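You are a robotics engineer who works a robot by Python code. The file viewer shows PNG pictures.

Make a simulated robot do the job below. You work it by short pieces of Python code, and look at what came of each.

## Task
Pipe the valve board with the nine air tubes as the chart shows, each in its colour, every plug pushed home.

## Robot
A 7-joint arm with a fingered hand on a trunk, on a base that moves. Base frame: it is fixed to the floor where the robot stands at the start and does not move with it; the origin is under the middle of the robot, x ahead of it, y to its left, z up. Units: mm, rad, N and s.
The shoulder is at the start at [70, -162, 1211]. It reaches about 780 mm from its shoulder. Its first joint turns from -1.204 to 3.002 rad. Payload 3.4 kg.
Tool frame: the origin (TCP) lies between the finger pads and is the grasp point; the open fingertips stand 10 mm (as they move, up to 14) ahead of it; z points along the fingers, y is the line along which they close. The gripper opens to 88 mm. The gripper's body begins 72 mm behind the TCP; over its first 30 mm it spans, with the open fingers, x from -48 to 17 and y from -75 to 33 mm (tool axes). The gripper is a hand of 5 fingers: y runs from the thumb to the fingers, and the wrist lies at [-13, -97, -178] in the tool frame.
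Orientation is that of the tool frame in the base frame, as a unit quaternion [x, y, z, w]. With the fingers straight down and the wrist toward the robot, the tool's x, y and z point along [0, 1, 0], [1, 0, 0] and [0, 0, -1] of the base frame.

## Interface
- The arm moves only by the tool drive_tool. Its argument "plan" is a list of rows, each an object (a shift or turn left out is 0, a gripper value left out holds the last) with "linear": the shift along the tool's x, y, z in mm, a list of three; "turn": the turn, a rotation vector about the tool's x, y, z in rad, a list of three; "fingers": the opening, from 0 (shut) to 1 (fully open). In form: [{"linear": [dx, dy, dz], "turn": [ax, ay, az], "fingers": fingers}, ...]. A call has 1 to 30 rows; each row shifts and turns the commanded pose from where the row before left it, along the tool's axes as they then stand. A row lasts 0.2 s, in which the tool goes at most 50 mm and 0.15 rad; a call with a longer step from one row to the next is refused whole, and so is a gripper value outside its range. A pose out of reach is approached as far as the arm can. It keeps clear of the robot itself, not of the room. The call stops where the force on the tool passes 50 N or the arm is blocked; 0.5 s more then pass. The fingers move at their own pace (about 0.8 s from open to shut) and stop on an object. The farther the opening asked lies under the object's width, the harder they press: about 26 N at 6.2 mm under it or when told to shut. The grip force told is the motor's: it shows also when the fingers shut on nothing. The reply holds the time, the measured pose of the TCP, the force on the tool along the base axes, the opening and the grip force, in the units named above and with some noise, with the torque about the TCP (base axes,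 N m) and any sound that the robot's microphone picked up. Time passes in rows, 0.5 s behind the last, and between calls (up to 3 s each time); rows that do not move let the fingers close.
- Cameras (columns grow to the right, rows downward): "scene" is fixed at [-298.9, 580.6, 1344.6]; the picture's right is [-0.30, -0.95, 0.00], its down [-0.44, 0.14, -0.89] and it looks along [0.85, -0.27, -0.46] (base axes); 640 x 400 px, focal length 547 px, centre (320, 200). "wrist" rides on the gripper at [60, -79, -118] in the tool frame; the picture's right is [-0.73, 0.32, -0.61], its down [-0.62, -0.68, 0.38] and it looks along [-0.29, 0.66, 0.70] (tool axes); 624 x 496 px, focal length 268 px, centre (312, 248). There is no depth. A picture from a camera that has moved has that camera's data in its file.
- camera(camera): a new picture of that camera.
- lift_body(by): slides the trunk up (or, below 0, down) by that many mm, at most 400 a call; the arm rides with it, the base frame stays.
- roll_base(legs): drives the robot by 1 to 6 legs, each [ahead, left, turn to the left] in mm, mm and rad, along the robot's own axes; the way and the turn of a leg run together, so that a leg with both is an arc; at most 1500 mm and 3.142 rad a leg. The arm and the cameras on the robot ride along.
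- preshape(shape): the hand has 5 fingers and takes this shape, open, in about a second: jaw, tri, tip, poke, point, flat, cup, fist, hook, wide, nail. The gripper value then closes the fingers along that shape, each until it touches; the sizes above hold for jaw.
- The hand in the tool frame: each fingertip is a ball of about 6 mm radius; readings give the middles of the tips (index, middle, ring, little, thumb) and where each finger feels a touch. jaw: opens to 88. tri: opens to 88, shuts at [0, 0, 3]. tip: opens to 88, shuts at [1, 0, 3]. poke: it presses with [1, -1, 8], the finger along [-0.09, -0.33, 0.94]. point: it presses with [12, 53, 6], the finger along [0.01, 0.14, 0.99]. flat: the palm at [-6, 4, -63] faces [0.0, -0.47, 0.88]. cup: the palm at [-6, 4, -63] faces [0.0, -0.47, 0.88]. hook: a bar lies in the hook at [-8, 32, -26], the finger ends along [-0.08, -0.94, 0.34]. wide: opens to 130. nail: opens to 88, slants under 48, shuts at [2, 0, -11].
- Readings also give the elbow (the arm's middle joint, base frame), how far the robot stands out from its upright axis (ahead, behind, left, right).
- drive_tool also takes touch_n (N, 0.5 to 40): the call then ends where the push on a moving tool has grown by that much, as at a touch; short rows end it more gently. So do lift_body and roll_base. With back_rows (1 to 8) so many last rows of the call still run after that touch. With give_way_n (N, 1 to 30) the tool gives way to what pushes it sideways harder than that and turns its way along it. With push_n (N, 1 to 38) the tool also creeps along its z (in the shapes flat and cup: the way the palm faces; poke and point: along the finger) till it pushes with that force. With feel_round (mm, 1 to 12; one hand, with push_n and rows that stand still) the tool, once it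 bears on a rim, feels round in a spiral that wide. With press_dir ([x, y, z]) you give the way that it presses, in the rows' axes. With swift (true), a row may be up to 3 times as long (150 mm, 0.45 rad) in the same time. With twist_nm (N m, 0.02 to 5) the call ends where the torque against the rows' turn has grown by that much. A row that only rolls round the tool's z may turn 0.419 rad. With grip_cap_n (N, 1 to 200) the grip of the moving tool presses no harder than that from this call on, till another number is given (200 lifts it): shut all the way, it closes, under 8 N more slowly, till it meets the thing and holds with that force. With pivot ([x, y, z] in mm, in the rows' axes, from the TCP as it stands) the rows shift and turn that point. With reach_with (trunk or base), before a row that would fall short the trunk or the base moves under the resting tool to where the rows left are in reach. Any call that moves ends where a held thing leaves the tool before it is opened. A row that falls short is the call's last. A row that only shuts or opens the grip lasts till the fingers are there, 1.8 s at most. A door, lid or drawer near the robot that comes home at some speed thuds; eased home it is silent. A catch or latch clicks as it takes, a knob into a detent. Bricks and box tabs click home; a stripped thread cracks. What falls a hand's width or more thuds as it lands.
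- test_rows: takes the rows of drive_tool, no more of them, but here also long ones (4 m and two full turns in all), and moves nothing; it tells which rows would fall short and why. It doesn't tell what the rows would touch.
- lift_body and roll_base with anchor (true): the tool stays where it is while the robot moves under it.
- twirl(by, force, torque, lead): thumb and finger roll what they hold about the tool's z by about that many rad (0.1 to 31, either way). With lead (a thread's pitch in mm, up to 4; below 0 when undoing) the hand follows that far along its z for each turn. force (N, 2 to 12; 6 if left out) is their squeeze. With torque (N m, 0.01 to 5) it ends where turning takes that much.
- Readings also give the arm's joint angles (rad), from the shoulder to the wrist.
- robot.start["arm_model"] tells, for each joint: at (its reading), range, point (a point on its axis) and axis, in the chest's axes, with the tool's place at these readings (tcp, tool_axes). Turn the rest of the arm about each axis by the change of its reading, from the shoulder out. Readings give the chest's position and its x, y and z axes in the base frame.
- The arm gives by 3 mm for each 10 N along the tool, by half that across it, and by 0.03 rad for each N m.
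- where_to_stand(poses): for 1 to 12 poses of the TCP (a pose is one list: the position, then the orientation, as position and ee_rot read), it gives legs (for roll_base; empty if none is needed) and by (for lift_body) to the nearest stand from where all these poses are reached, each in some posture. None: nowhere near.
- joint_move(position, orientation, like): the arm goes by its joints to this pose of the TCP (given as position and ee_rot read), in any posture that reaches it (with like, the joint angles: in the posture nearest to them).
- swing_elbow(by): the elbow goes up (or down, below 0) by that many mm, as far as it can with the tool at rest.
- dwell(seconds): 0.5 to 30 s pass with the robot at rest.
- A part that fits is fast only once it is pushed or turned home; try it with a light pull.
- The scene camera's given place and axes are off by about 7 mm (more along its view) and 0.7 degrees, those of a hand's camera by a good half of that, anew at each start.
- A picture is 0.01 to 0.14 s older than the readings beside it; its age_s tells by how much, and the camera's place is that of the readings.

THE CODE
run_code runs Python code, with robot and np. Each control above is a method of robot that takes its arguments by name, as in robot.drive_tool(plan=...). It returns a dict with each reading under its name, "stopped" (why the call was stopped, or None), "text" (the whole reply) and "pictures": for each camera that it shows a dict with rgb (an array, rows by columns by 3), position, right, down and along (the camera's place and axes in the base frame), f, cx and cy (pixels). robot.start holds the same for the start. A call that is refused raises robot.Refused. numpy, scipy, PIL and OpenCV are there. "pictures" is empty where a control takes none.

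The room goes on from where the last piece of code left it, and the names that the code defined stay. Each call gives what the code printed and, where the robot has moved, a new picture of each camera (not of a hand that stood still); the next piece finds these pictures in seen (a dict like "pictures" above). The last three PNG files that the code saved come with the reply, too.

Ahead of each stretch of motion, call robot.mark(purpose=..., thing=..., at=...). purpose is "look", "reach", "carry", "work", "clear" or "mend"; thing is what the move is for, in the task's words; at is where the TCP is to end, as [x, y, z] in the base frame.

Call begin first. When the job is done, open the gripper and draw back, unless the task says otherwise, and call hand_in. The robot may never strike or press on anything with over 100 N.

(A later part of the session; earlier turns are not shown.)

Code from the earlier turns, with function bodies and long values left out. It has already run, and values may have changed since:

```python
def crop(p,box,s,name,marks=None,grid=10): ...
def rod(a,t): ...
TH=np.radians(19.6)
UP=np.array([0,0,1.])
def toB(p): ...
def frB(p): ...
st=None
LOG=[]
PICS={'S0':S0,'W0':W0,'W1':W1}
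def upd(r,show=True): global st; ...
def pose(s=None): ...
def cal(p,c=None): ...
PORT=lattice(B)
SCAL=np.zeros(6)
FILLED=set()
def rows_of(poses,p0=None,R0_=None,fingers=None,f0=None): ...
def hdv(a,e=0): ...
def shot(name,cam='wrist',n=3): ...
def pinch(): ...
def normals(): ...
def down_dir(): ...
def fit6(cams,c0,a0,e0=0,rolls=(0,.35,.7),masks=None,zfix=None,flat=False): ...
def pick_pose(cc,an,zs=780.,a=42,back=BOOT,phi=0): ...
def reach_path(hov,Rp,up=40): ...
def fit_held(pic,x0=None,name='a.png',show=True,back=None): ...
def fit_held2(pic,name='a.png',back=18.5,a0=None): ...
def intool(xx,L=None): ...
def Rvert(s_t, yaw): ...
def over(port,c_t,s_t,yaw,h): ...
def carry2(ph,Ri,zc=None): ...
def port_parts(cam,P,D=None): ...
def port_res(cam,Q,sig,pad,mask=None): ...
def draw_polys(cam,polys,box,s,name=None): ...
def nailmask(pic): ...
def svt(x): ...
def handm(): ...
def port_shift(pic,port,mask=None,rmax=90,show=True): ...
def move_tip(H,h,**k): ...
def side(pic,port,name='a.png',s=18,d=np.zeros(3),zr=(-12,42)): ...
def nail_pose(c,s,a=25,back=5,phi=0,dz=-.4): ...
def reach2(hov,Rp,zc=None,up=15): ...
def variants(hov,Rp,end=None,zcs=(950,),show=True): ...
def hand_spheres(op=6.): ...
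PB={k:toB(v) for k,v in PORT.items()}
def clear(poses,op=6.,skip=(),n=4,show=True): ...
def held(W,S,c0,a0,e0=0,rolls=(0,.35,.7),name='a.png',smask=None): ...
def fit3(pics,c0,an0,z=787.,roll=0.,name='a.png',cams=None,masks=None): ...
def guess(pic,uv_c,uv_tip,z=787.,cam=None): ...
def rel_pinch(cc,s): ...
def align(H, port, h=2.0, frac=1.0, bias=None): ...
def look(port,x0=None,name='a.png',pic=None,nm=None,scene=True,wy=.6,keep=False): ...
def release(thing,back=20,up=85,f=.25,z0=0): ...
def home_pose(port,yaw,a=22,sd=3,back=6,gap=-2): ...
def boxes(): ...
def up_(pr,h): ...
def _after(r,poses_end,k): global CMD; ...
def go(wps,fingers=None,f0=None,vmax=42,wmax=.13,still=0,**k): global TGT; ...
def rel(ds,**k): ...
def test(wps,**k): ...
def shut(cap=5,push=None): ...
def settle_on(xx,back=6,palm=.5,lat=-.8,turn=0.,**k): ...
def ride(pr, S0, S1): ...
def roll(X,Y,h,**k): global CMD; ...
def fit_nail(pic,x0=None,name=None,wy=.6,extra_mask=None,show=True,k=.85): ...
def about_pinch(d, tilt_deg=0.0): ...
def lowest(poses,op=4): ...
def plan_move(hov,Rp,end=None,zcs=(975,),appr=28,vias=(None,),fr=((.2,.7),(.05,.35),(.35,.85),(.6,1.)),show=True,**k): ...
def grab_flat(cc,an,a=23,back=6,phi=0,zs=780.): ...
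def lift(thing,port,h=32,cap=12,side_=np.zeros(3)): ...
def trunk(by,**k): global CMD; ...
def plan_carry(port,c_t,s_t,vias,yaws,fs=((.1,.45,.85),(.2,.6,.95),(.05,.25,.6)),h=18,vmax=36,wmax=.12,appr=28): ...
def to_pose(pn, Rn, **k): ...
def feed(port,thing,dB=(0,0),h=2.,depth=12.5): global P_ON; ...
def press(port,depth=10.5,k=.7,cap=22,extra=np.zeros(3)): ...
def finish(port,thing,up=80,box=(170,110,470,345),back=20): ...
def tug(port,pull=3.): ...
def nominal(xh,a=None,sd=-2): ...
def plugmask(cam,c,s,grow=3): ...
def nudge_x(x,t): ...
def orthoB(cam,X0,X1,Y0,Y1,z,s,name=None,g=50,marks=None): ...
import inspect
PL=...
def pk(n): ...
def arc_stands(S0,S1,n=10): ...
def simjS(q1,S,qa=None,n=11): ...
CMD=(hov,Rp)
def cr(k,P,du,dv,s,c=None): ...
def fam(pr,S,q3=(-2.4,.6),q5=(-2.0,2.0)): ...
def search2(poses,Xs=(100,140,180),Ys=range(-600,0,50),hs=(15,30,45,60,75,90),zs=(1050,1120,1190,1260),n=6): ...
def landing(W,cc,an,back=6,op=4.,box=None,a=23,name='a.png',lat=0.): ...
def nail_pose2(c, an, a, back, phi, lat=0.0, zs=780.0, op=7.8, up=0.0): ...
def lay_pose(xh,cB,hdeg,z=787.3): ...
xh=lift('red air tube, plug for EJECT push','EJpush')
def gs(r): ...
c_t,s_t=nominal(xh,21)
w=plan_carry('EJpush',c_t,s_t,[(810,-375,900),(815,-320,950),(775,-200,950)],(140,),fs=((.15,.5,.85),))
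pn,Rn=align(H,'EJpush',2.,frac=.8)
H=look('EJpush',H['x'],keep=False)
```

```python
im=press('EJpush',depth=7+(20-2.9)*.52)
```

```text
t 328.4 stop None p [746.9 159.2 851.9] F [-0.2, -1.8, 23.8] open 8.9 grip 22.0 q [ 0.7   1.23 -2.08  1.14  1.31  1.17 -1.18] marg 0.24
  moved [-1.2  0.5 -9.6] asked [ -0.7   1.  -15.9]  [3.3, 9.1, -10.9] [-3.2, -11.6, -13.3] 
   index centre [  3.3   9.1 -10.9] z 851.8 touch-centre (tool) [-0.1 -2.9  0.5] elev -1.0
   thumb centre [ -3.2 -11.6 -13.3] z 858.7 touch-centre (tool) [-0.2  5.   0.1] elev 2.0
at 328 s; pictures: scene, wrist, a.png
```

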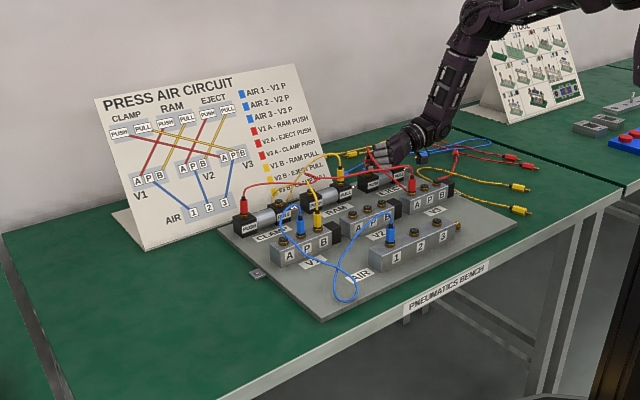

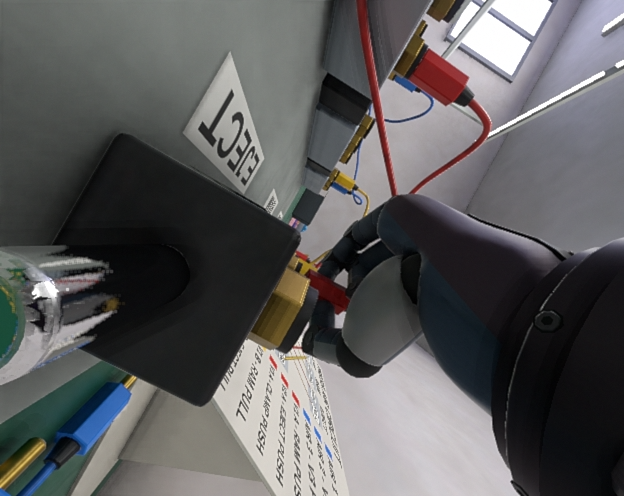

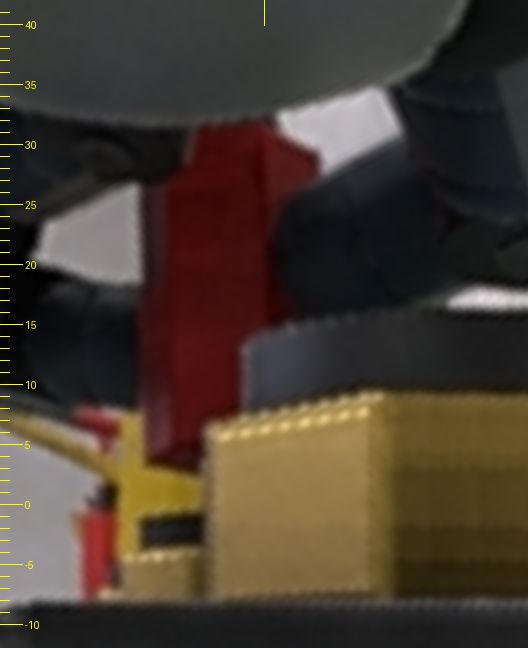

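```python
def where_force():
    F=np.array(st['force']);T=np.array(st['torque']);p,R=pose();rr=np.cross(F,T)/(F@F)*1000;print('F',F,'T',T,'line of force passes (bench)',toB(p+rr).round(1));return p+rr
q_=where_force();print(PB['EJpush'],st['touch'],st['fingertips'])
clear([pose()],op=0,skip=('EJpush',))
p,R=pose();print('cam',toB(cal(PICS['W%d'%len(LOG)])['position']).round())
S=shot('S%d'%len(LOG),'scene',8);crop(S,(345,130,430,195),14,'a.png')
W=PICS['W%d'%len(LOG)];crop(W,(260,230,370,350),8,'b.png')
```

```text
F [-0.2 -1.8 23.8] T [-0.23  0.15  0.01] line of force passes (bench) [ 747.9 -107.5  851.1]
[ 750.85 -111.34  837.52] [[3.2, 6.2, -10.4], None, None, None, [-3.4, -6.6, -13.2]] [[3.3, 9.1, -10.9], [-7.7, -2.0, -49.8], [-21.3, -3.1, -54.8], [-30.9, -4.8, -59.0], [-3.2, -11.6, -13.3]]
  clearance [(13.3, 'board', 'cam', 0), (18.2, 'EJ', 'iDIP', 0), (19.3, 'EJpull', 'tbase', 0), (23.2, 'table', 'cam', 0)]
cam [ 733. -256.  825.]
at 328 s; pictures: a.png, b.png
```

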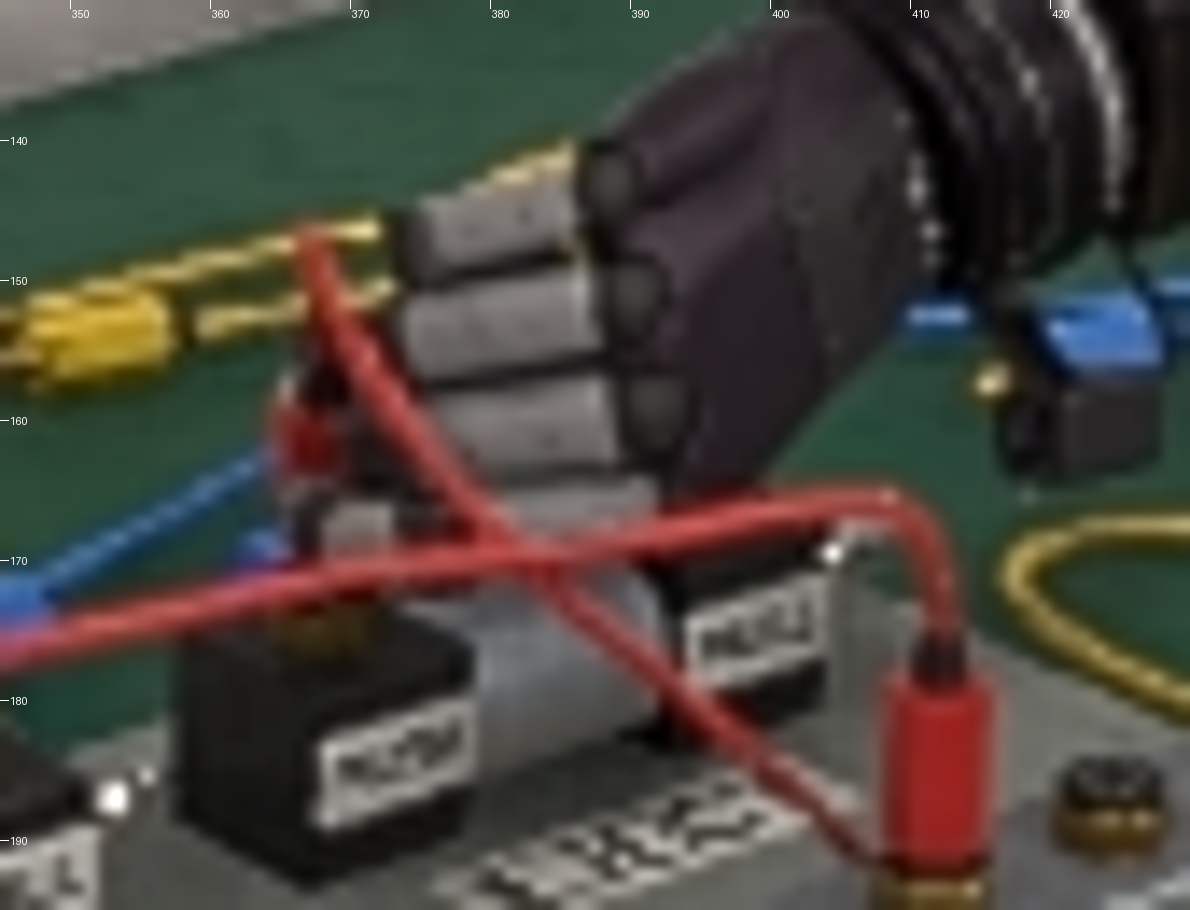

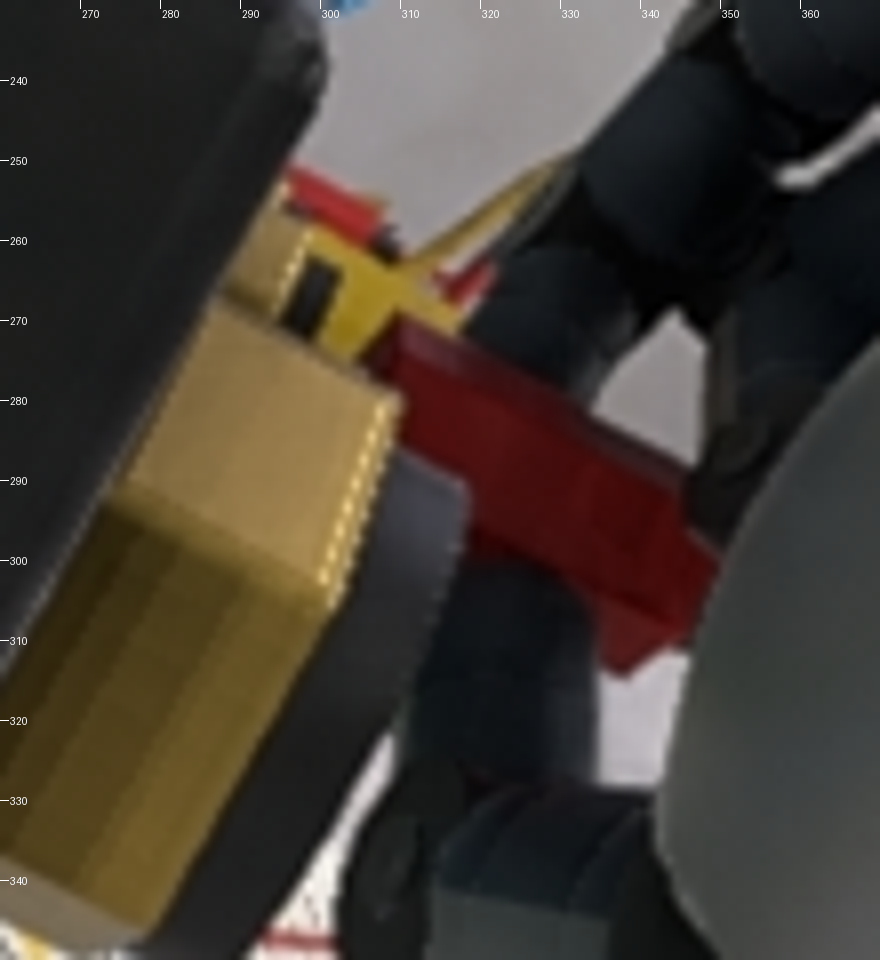

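```python
p,R=pose();f=np.array(st['fingertips']);ti,tt=p+R@f[0],p+R@f[4];print(toB(ti).round(1),toB(tt).round(1),toB(pinch()).round(1),toB(R[:,1]).round(2),toB(H['P']).round(1))
cam=cal(W);P=PORT['EJpush'];v=P-cam['position'];v[2]=0;v/=np.linalg.norm(v);l=np.cross(v,UP)
# the plug's silhouette in the side view spans 143..322 px -> lateral offset
off=((143+322)/2)/12-22;Q=P+l*off
yv=R[:,1].copy();yv[2]=0;yv/=np.linalg.norm(yv)
t=((pinch()-Q)@yv)/(v@yv);AX=Q+v*t;print(off,t,toB(AX).round(1),'pinch minus axis',toB(pinch()-AX).round(1))
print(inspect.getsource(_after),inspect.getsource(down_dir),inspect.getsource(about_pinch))
```

```text
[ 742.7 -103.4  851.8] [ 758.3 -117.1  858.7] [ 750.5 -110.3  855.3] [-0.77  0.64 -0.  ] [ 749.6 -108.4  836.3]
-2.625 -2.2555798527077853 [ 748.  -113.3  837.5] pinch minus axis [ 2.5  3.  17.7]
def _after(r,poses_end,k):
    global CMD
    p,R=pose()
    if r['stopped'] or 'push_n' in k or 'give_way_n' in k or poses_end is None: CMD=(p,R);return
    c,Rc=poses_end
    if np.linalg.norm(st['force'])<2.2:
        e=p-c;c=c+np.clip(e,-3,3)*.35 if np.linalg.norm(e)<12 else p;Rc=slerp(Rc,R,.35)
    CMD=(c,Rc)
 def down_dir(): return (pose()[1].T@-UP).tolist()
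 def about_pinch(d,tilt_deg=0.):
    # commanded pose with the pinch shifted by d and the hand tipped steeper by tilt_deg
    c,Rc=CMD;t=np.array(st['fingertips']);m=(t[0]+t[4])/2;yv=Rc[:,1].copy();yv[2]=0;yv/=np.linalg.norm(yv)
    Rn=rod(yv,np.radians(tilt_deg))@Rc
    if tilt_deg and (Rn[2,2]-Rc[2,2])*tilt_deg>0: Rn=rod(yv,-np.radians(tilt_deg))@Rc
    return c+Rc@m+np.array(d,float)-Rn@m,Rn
at 328 s; pictures: none, as the robot has not moved
```

```python
def shoulder_pose(ax,yaw,zp,a=28,roll=11):
    s_t=svt([0,0,0,np.radians(a),0]);Rn=Rvert(s_t,yaw);y=Rn[:,1];k=np.cross(y,UP);k/=np.linalg.norm(k)
    Rr=rod(k,np.radians(roll))@Rn
    if Rr[2,1]<0: Rr=rod(k,-np.radians(roll))@Rn
    m=np.array([2.5,-1.,-11.]);return np.array([ax[0],ax[1],zp])-Rr@m,Rr
AX=frB(np.array([749.5,-110,0.]))
pn,Rn=shoulder_pose(AX,140,837.5+4+26+8.5)
clear([(pn-[0,0,9],Rn)],op=0,skip=('EJpush',))
robot.mark(purpose='work',thing='red air tube, plug into EJECT push',at=(pn-[0,0,8]).tolist())
p,R=pose()
r=upd(robot.drive_tool(plan=rows_of([(p+[0,0,-1],R),(p+[0,0,0],R)],*CMD,fingers=.24)));_after(r,(p,R),{})
go([(pn,Rn)],vmax=9,wmax=.08)
W=shot('W%d'%len(LOG));side(W,'EJpush','a.png',12,zr=(-12,52));print(toB(pinch()).round(1))
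```

```text
clearance [(29.1, 'EJ', 'tIP', 0), (34.2, 'EJpull', 'tbase', 0), (36.7, 'board', 'cam', 0), (47.2, 'table', 'cam', 0)]
t 329.2 stop None p [745.8 160.9 850.4] F [-0.1, -1.4, -0.7] open 22.1 grip 0.0 q [ 0.7   1.23 -2.08  1.16  1.32  1.16 -1.21] marg 0.25
t 330.7 stop None p [746.3 158.7 872.7] F [0.6, -1.3, -1.0] open 21.9 grip 0.1 q [ 0.81  1.33 -2.1   1.22  1.14  1.1  -0.83] marg 0.31
  err [ 1.   0.2 -0.6] [-6. -1. -5.] elbow [ 650. -340. 1193.] 
[ 749.7 -109.7  876.6]
at 331 s; pictures: scene, wrist, a.png
```

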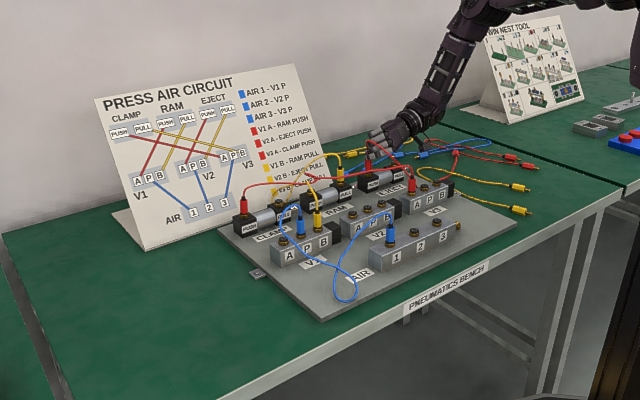

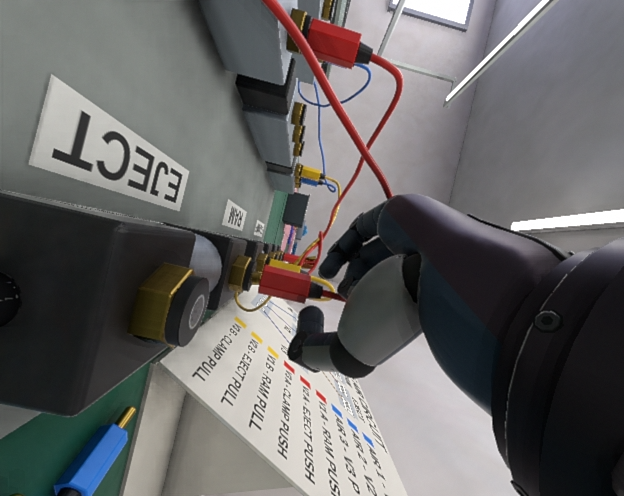

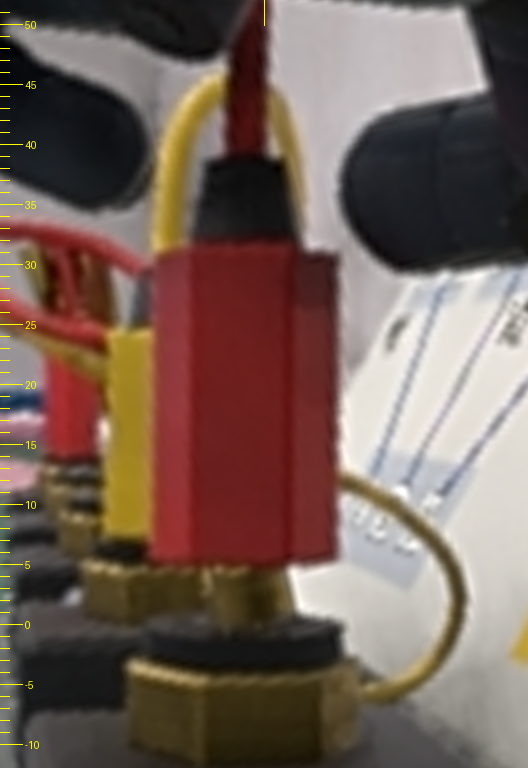

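```python
r=rel([[0,0,1.2],[0,0,1.2]],fingers=0,grip_cap_n=20,still=2);normals()
r=rel([[0,0,-3],[0,0,-6],[0,0,-9],[0,0,-12],[0,0,-15],[0,0,-17]],fingers=0);normals();where_force()
W=shot('W%d'%len(LOG));side(W,'EJpush','a.png',12,zr=(-12,52))
```

```text
t 332.0 stop None p [745.8 160.  874.4] F [1.1, 0.0, 1.0] open 7.6 grip 19.6 q [ 0.81  1.33 -2.1   1.22  1.14  1.1  -0.82] marg 0.31
  moved [-0.5  1.3  1.7] asked [0.  0.  1.2] [-0.17, -0.33, -0.82] [2.9, 4.8, -11.1] [2.2, -14.2, -12.1] 
   index centre [  2.9   4.8 -11.1] z 877.9 touch-centre (tool) [ 0.3 -3.5 -1. ] elev -7.0
   thumb centre [  2.2 -14.2 -12.1] z 875.4 touch-centre (tool) [4.5 3.1 6.1] elev -49.0
t 333.5 stop None p [746.  161.2 864.6] F [1.0, 6.1, 22.3] open 0.0 grip 20.5 q [ 0.77  1.29 -2.09  1.15  1.16  1.14 -0.81] marg 0.27
  moved [ 0.2  1.2 -9.8] asked [  0   0 -17]  [4.3, 1.7, -12.8] [-0.2, -5.8, -13.1] snap
   index centre [  4.3   1.7 -12.8] z 867.0 touch-centre (tool) [ 0.1 -1.7  2.1] elev -31.0
   thumb centre [ -0.2  -5.8 -13.1] z 869.6 touch-centre (tool) [2.3 3.  1.2] elev -30.0
F [ 1.   6.1 22.3] T [-0.27  0.12  0.06] line of force passes (bench) [ 749.  -107.6  867.9]
at 334 s; pictures: scene, wrist, a.png
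```

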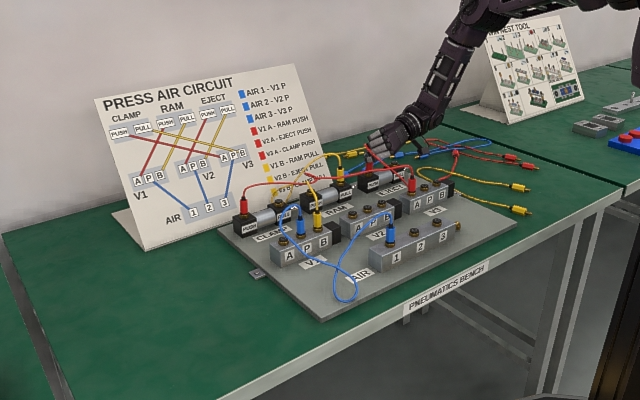

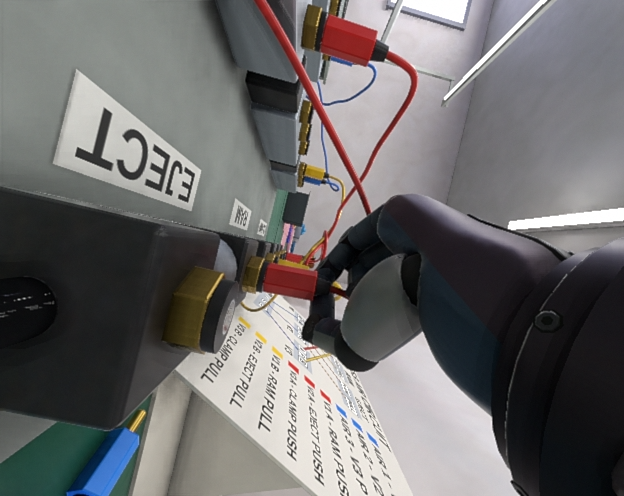

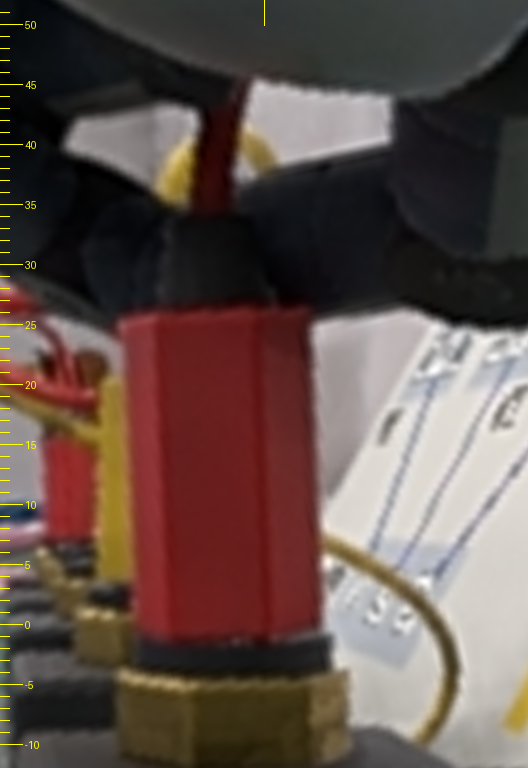

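```python
FILLED.add('EJpush')
r=release('red air tube, plug in EJECT push',back=20,up=70,z0=6)
W=shot('W%d'%len(LOG));S=shot('S%d'%len(LOG),'scene',6);side(W,'EJpush','a.png',10);crop(S,(330,100,560,250),5,'b.png')
orthoB(cal(S,SCAL),420,1060,-640,-80,785,1.6,'c.png',marks=[v[:2] for v in PL.values()])
```

```text
t 335.6 stop None p [741.4 133.7 926.6] F [-0.5, -0.1, 0.4] open 23.1 grip 0.0 q [ 0.86  1.56 -2.03  1.48  1.01  0.99 -0.84] marg 0.42
  moved [ -4.6 -27.5  62. ] asked [ -6.3 -23.2  70. ]  [2.3, 16.2, -11.3] [2.1, -17.9, -11.7] 
None None
at 336 s; pictures: scene, wrist, a.png, b.png, c.png
```

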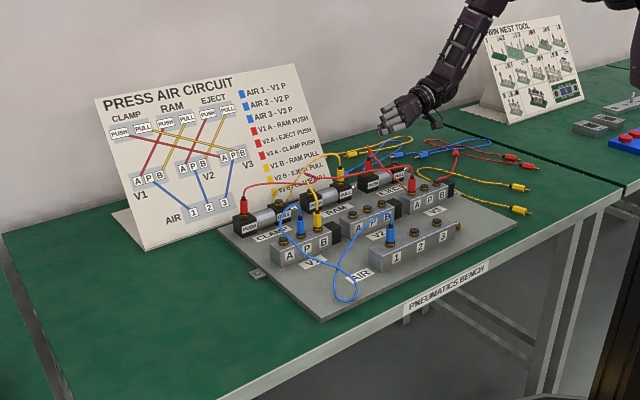

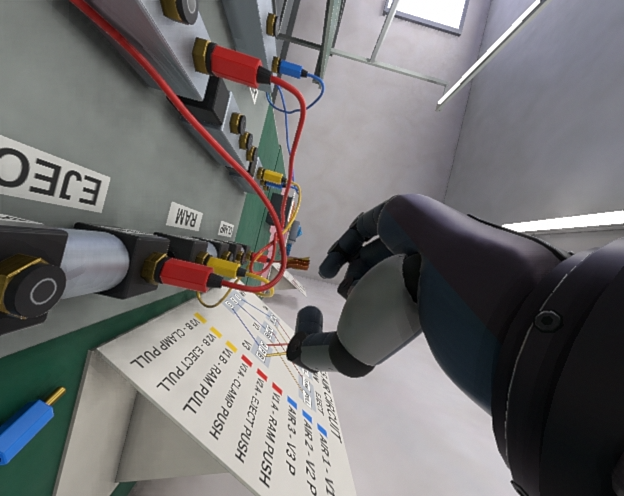

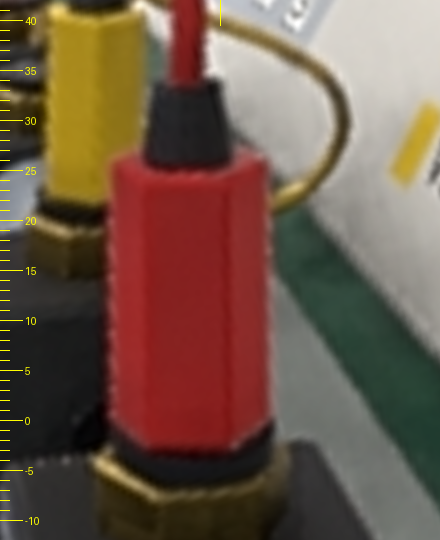

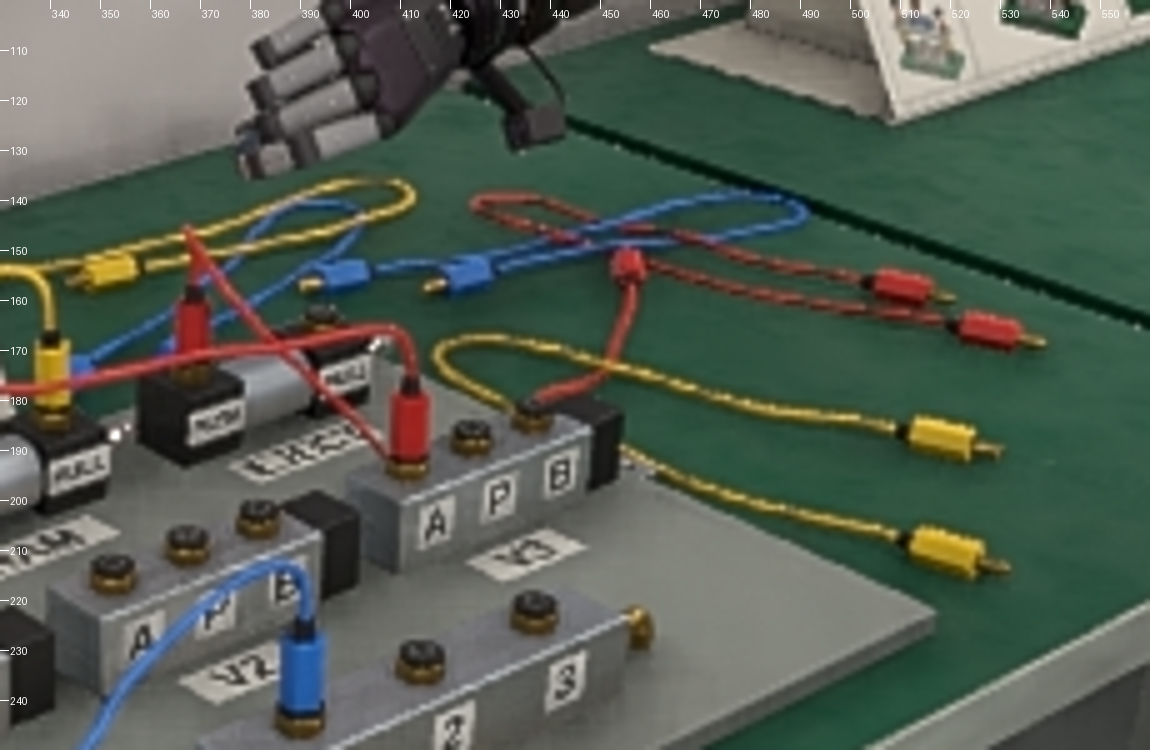

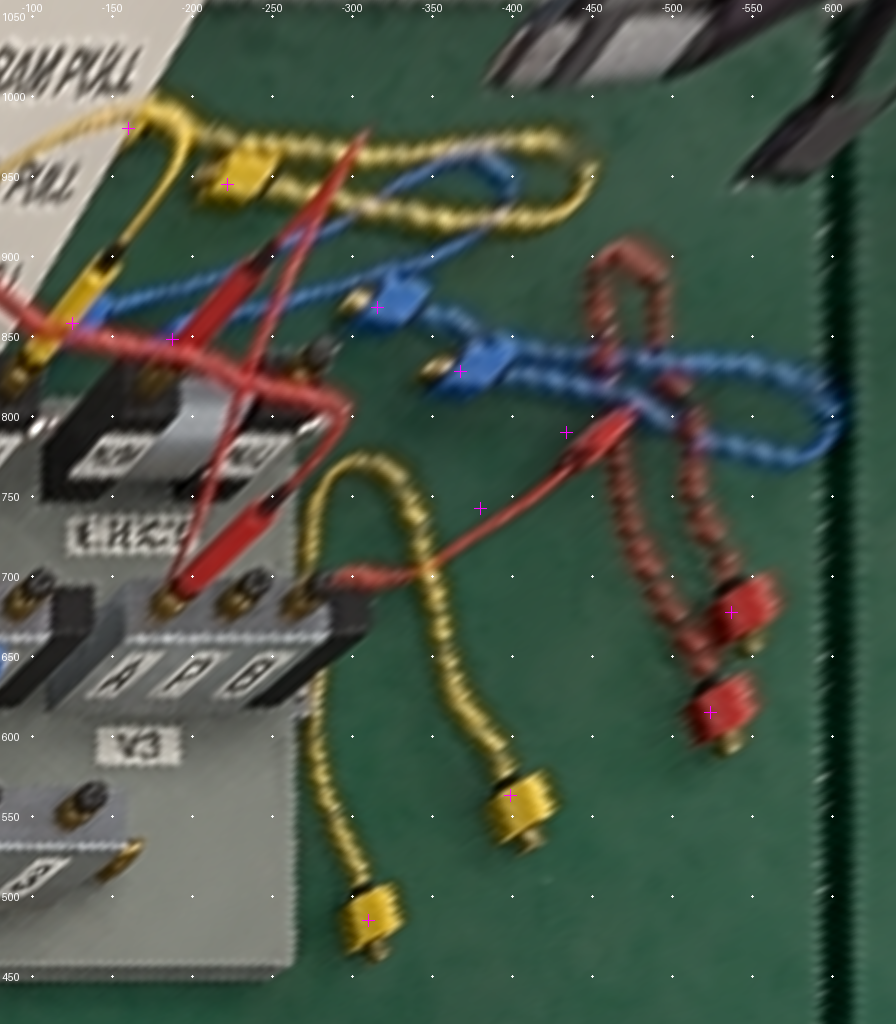

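```python
def sfit(S,X,Y,h,name=None):
    c,a_=fit3([S],frB(np.array([X,Y,787.])),np.radians(h)+TH,cams=[cal(S,SCAL)],masks=[None],name=name);print('  bench',toB(c).round(1),np.degrees(a_-TH).round(1));return c,a_
cc,an=sfit(S,556,-402,200,'a.png');sfit(S,485,-312,195)
g,Rp=nail_pose(cc,hdv(an),23,6)
w=plan_move(g+[0,0,24],Rp,[(g,Rp)],zcs=(920,),appr=22)
if w:
    robot.mark(purpose='reach',thing='yellow air tube, plug for EJECT pull',at=g.tolist())
    go(w,fingers=.27)
    W=shot('W%d'%len(LOG));cc,an=fit3([W],cc,an,name='b.png');print(toB(cc).round(1),np.degrees(an-TH))
```

```text
lying [ 654.6 -191.6] heading 220.5 cost 15.2
  bench [ 552.4 -400.1  787. ] 200.9
lying [ 559.  -127.1] heading 213.4 cost 13.7
  bench [ 484.  -307.2  787. ] 193.8
920 None 0.2 0.7 14 every row is in reach
  clearance [(24.0, 'table', 'ttip', 13), (49.8, 'EJpushboot', 'ttip', 0), (62.6, 'EJpush', 'ttip', 0), (79.3, 'V3Aboot', 'iPIP', 2)]
   lowest over board [ 918.  917.  916.  918.  919.  926.  926.  947. 9999. 9999. 9999. 9999. 9999. 9999.]
t 338.9 stop None p [ 656.  -190.4  800.4] F [1.1, 0.3, -0.1] open 24.4 grip 0.1 q [ 0.23  1.48 -1.99  1.44  0.54  0.87  0.4 ] marg 0.55
  err [-0.6 -1.6  0.6] [ 1. -4.  0.] elbow [ 638. -399. 1217.] 
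lying [ 651.5 -191.9] heading 221.0 cost 16.5
[ 549.4 -399.3  787. ] 201.4323160895267
at 339 s; pictures: scene, wrist, a.png, b.png
```

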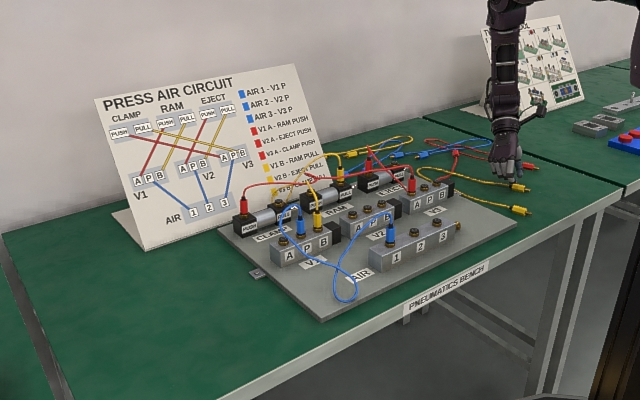

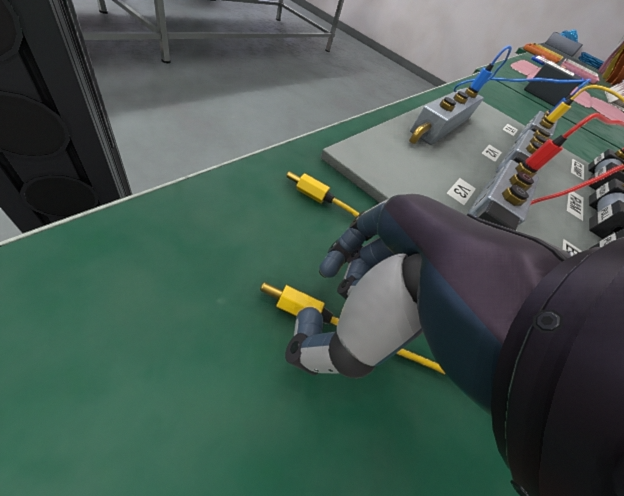

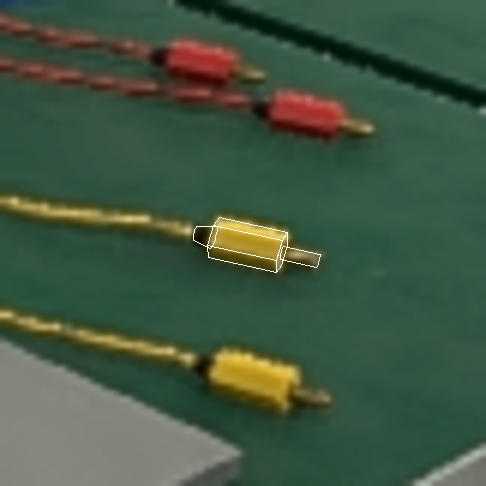

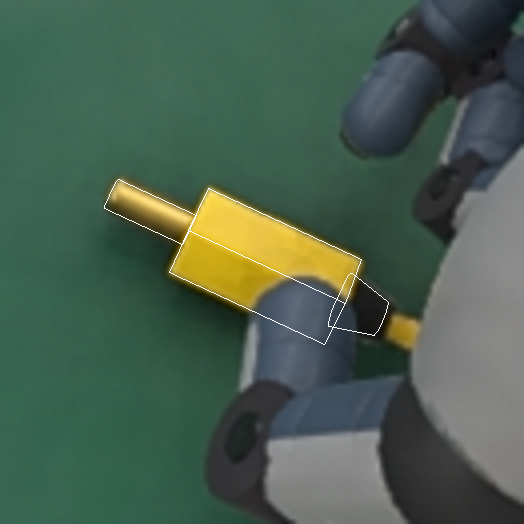

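```python
def gripq():
    t=st.get('touch');f=np.array(st['fingertips']);p,R=pose()
    if not t or t[0] is None or t[4] is None: return None
    e=[np.degrees(np.arcsin((R@(np.array(t[i])-f[i]))[2]/np.linalg.norm(np.array(t[i])-f[i]))) for i in(0,4)]
    return sum(e)
grab_flat(cc,an,a=23);q_=gripq();print('sum of normals',q_)
if q_ is not None and -25<q_<35:
    xh=lift('yellow air tube, plug for EJECT pull','EJpull')
```

```text
t 340.1 stop None p [ 653.1 -187.7  777.7] F [-0.9, 0.1, -0.3] open 24.4 grip 0.1 q [ 0.21  1.4  -1.99  1.35  0.57  0.89  0.4 ] marg 0.52
  err [-0.3  1.3  0.4] [ 5. -0. -4.] elbow [ 638. -396. 1191.] 
pinch along -6.3 lat 1.4 up 2.3 tips z [np.float64(788.5), np.float64(790.1)]
t 340.8 stop None p [ 653.8 -187.8  776.8] F [-0.6, -0.3, 2.5] open 24.6 grip 0.0 q [ 0.2   1.4  -1.99  1.34  0.57  0.89  0.39] marg 0.52
pinch along -6.7 lat 0.9 up 1.4 tips z [np.float64(787.6), np.float64(789.2)]
[[-1.7, 14.3, -4.6], None, None, None, [-2.4, -19.4, -5.0]]
t 342.7 stop None p [ 654.6 -188.   776.2] F [0.2, 0.8, 3.1] open 12.0 grip 4.9 q [ 0.2   1.4  -1.99  1.34  0.57  0.89  0.39] marg 0.52
   [2.6, 9.9, -10.8] [1.9, -13.5, -12.3]
   index centre [  2.6   9.9 -10.8] z 787.2 touch-centre (tool) [-0.5 -2.2 -0.5] elev 6.0
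   thumb centre [  1.9 -13.5 -12.3] z 788.2 touch-centre (tool) [-0.9  3.9  2.1] elev -30.0
sum of normals -23.71230585511568
t 344.2 stop None p [ 654.2 -188.4  805.9] F [0.1, 0.3, -0.7] open 10.5 grip 4.9 q [ 0.22  1.51 -1.98  1.47  0.52  0.85  0.41] marg 0.56
  moved [-0.4 -0.4 29.7] asked [ 0.  0. 32.]  [2.6, 9.9, -10.8] [2.8, -13.9, -11.9] 
   index centre [  2.6   9.9 -10.8] z 816.9 touch-centre (tool) [ 0.1 -3.7 -0.9] elev 13.0
   thumb centre [  2.8 -13.9 -11.9] z 817.9 touch-centre (tool) [-0.4  4.9  0.1] elev -3.0
held c [ 8.3 -0.7 -9.5] a 22.5 side -0.0 roll 17.0 ahead 5.9 off [-1.   0.4] cost [np.float64(11.1), np.float64(11.5), np.float64(11.5), np.float64(15.4)] tips [[32.8, -0.7, 0.6], [33.2, -1.2, -0.1], [33.2, -1.2, -0.1]]
   ray correction 0.6
at 345 s; pictures: scene, wrist, a.png
```

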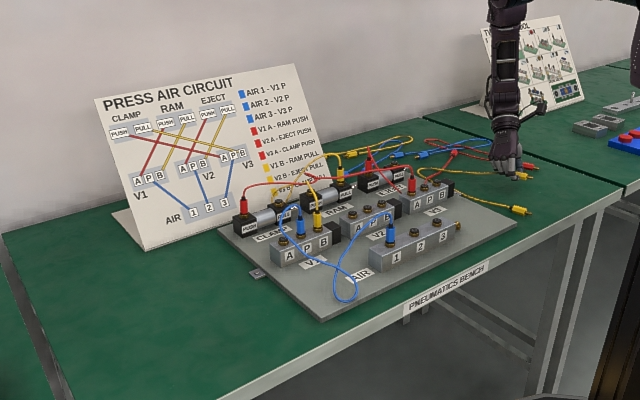

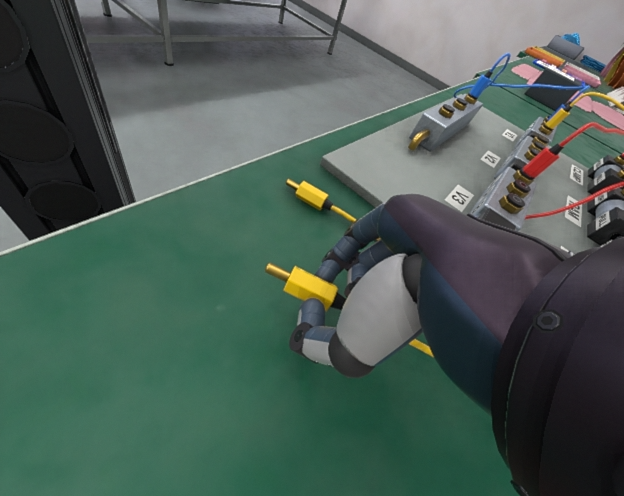

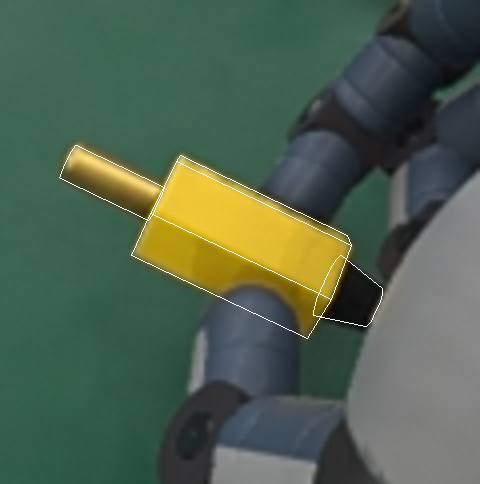

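```python
c_t,s_t=nominal(xh,21)
w=plan_carry('EJpull',c_t,s_t,[(590,-385,880),(690,-290,935)],(122,130,115),fs=((.15,.45,.75),(.1,.35,.6),(.3,.65,.95)))
if w:
    go(w,vmax=36,wmax=.12);normals()
    H=look('EJpull',xh)
    crop(PICS['S%d'%len(LOG)],(330,100,560,250),5,'b.png')
```

```text
122 (0.15, 0.45, 0.75) 17 every row is in reach
  clearance [(44.5, 'EJpull', 'ttip', 15), (48.6, 'EJpushboot', 'iDIP', 15), (48.7, 'table', 'ttip', 0), (49.0, 'EJpush', 'iDIP', 15)]
   lowest over board [9999. 9999. 9999. 9999. 9999. 9999. 9999. 9999. 9999. 9999. 9999.  929.  921.  914.  898.  882.]
  clearance [(19.9, 'EJ', 'ttip', 0), (31.7, 'table', 'cam', 0), (43.1, 'EJpush', 'iDIP', 0), (48.2, 'EJpushboot', 'iDIP', 0)]
t 348.9 stop None p [773.5  82.1 883.8] F [0.0, -0.4, -0.7] open 8.5 grip 5.8 q [ 0.76  1.47 -2.23  1.55  1.6   1.2  -1.38] marg 0.22
  err [-4.   0.5 -2.6] [1. 5. 8.] elbow [ 648. -377. 1223.] 
   index centre [ 2.9  8.4 -9.7] z 884.9 touch-centre (tool) [ 0.1 -2.4 -1.5] elev 7.0
   thumb centre [  2.2 -13.3 -11. ] z 885.2 touch-centre (tool) [-0.4  4.1  1.4] elev 0.0
held c [  9.   -1.4 -10.5] a 20.7 side 2.9 roll 19.0 ahead 6.0 off [-0.4  2.4] cost [np.float64(18.7), np.float64(18.7), np.float64(20.1)] tips [[33.8, -0.1, -1.2], [33.8, -0.1, -1.2], [33.9, -0.4, -1.4]]
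   ray correction 2.3
port shift [-1.1  0.7 -0.3] ['EJpush', 'EJpull'] cost 13.5
tip-port (bench) [-4.4  4.4 15.7] axis [-0.05  0.07 -1.  ] tilt 5.2
at 349 s; pictures: scene, wrist, a.png, b.png
```

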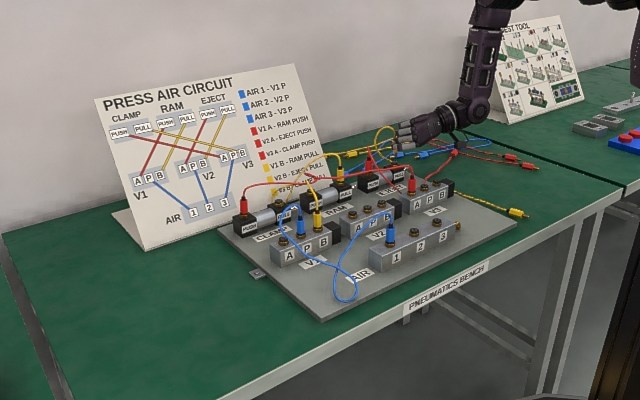

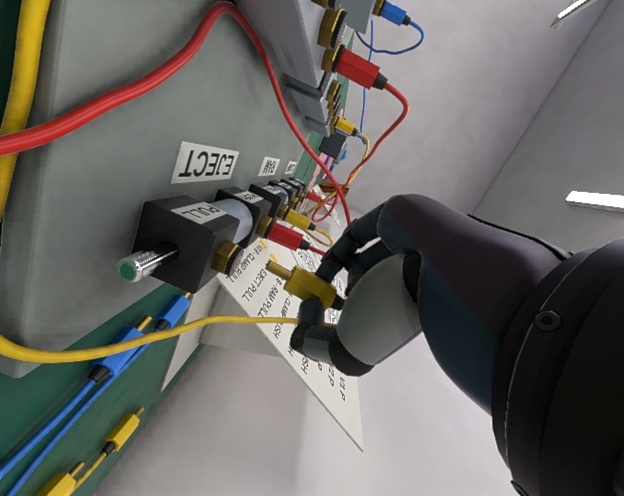

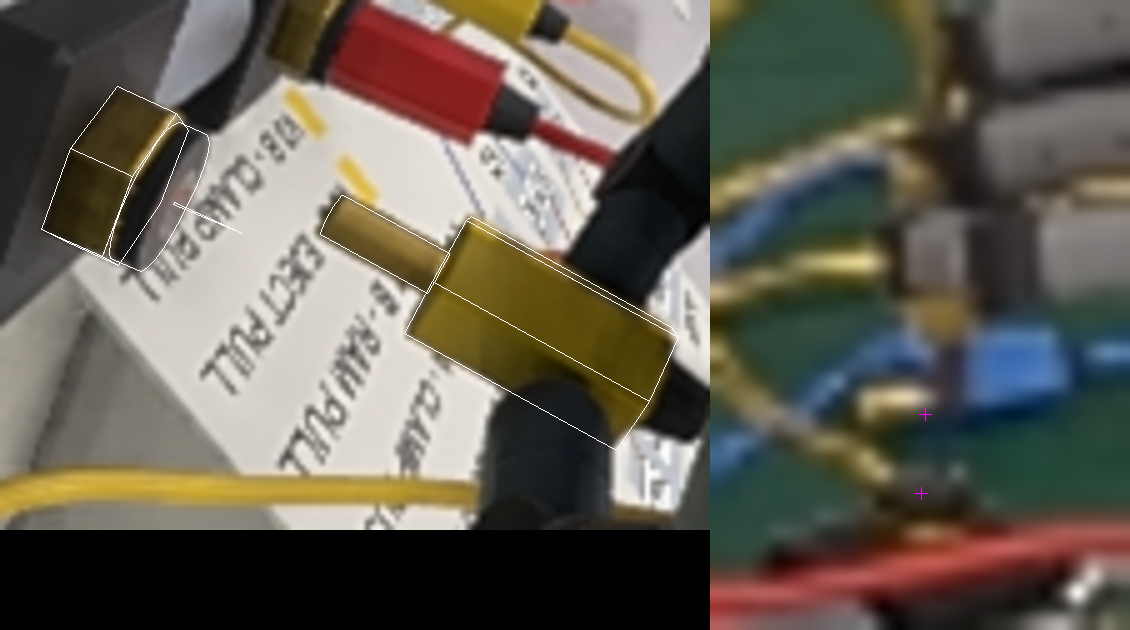

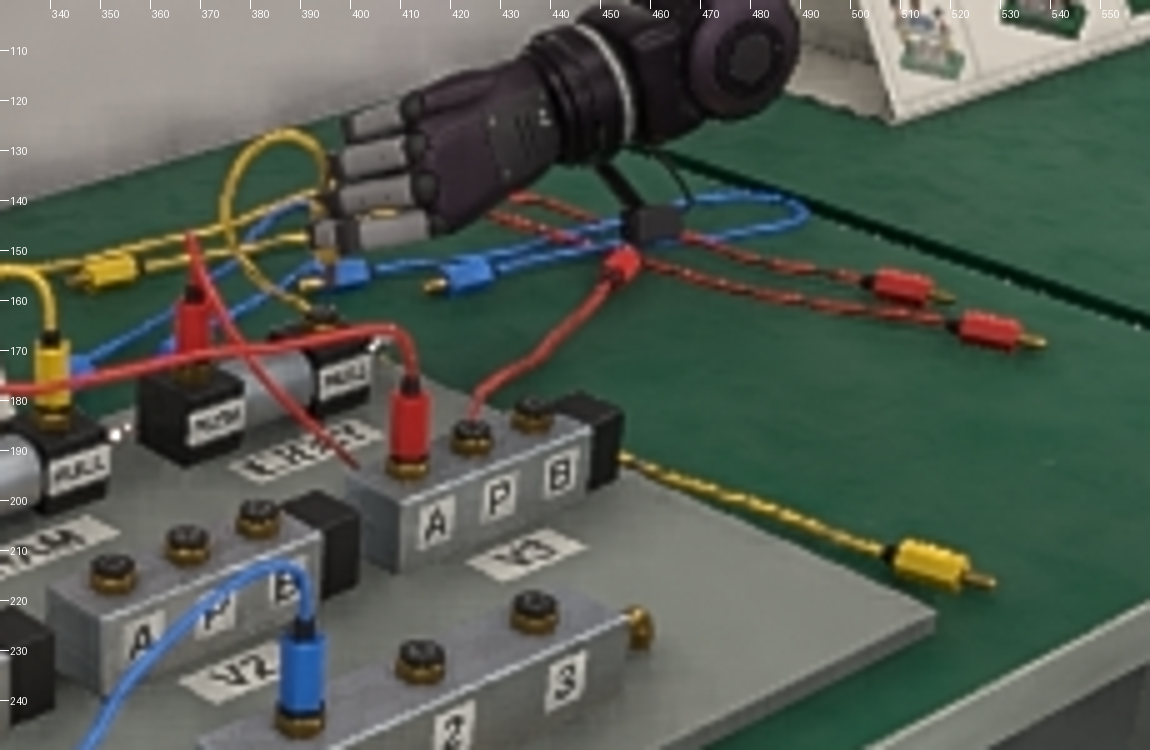

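```python
x=nudge_x(H['x'],-2.);H=look('EJpull',x,keep=True,pic=H['W'],name=None)
pn,Rn=align(H,'EJpull',2.,frac=.8);to_pose(pn,Rn,vmax=9,wmax=.08)
H=look('EJpull',x,keep=True)
```

```text
port shift [-1.1  0.7 -0.3] ['EJpush', 'EJpull'] cost 13.5
tip-port (bench) [-5.2  2.6 15.5] axis [-0.05  0.07 -1.  ] tilt 5.2
t 350.1 stop None p [778.   83.6 870.7] F [-0.4, -0.3, -0.6] open 8.5 grip 5.5 q [ 0.61  1.44 -2.06  1.51  1.62  1.13 -1.44] marg 0.28
  err [-0.9  1.1 -0.5] [-5. -1. -2.] elbow [ 648. -372. 1210.] 
port shift [-1.   1.1 -0. ] ['EJpush', 'EJpull'] cost 12.0
tip-port (bench) [0.8 0.2 2.1] axis [-0.01  0.01 -1.  ] tilt 0.8
at 350 s; pictures: scene, wrist, a.png
```

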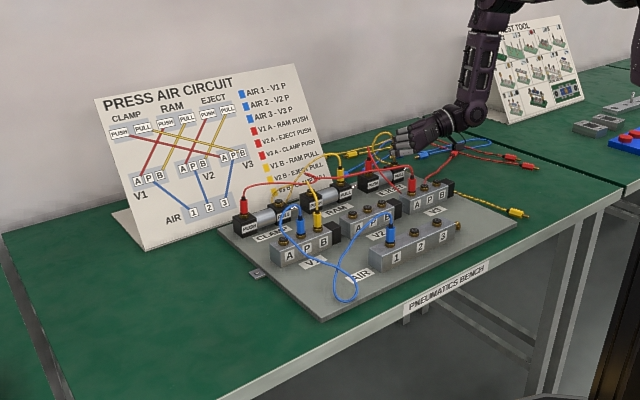

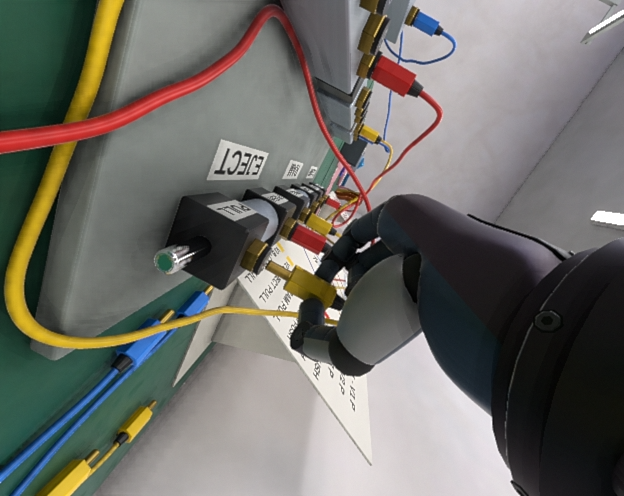

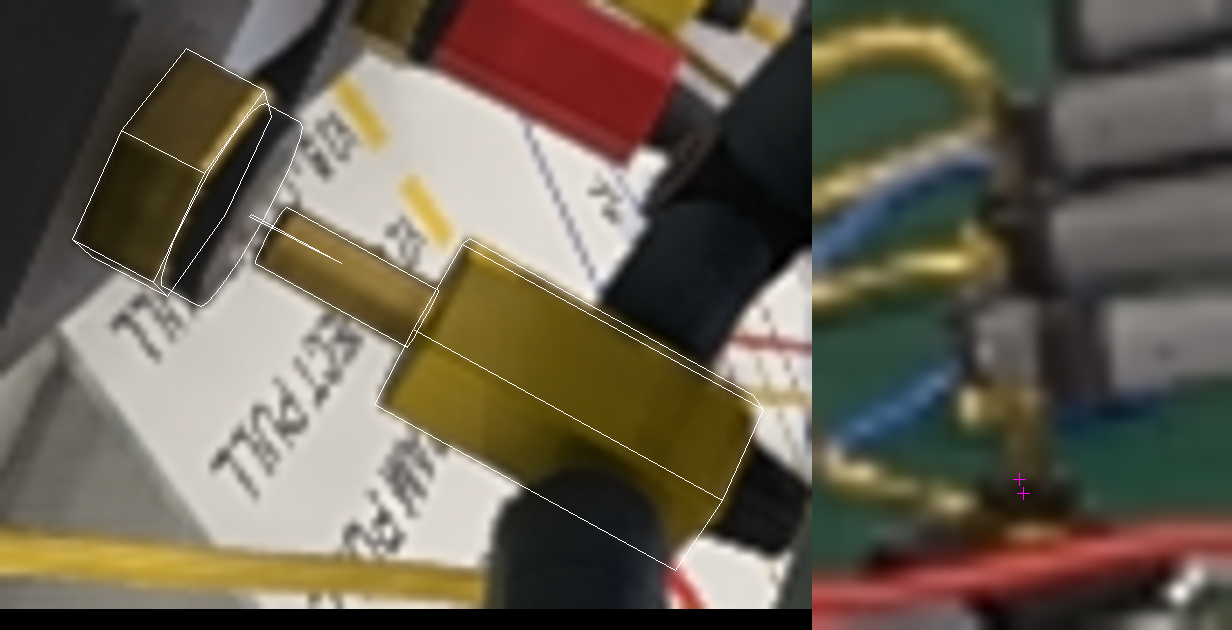

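```python
im=feed('EJpull','yellow air tube, plug into EJECT pull',(-.7,-.1),h=2.1)
```

```text
t 352.1 stop stopped in row 6: the force on the tool changed by as much as was asked; the commanded pose now lies on the row's line, as far along as the tool got p [776.9  81.9 858.8] F [-0.4, 0.2, 5.4] open 9.3 grip 12.2 q [ 0.58  1.4  -2.06  1.47  1.63  1.16 -1.42] marg 0.26
  moved [ -1.1  -1.7 -11.9] asked [ -0.6  -0.3 -14.6]  [4.2, 9.0, -11.5] [2.0, -12.0, -12.2] 
   index centre [  4.2   9.  -11.5] z 858.7 touch-centre (tool) [-0.5 -2.2  0.7] elev 7.0
   thumb centre [  2.  -12.  -12.2] z 861.7 touch-centre (tool) [0.6 3.6 1.4] elev -18.0
  drift [ -0.5  -1.4 -11.9]
at 352 s; pictures: scene, wrist, a.png
```

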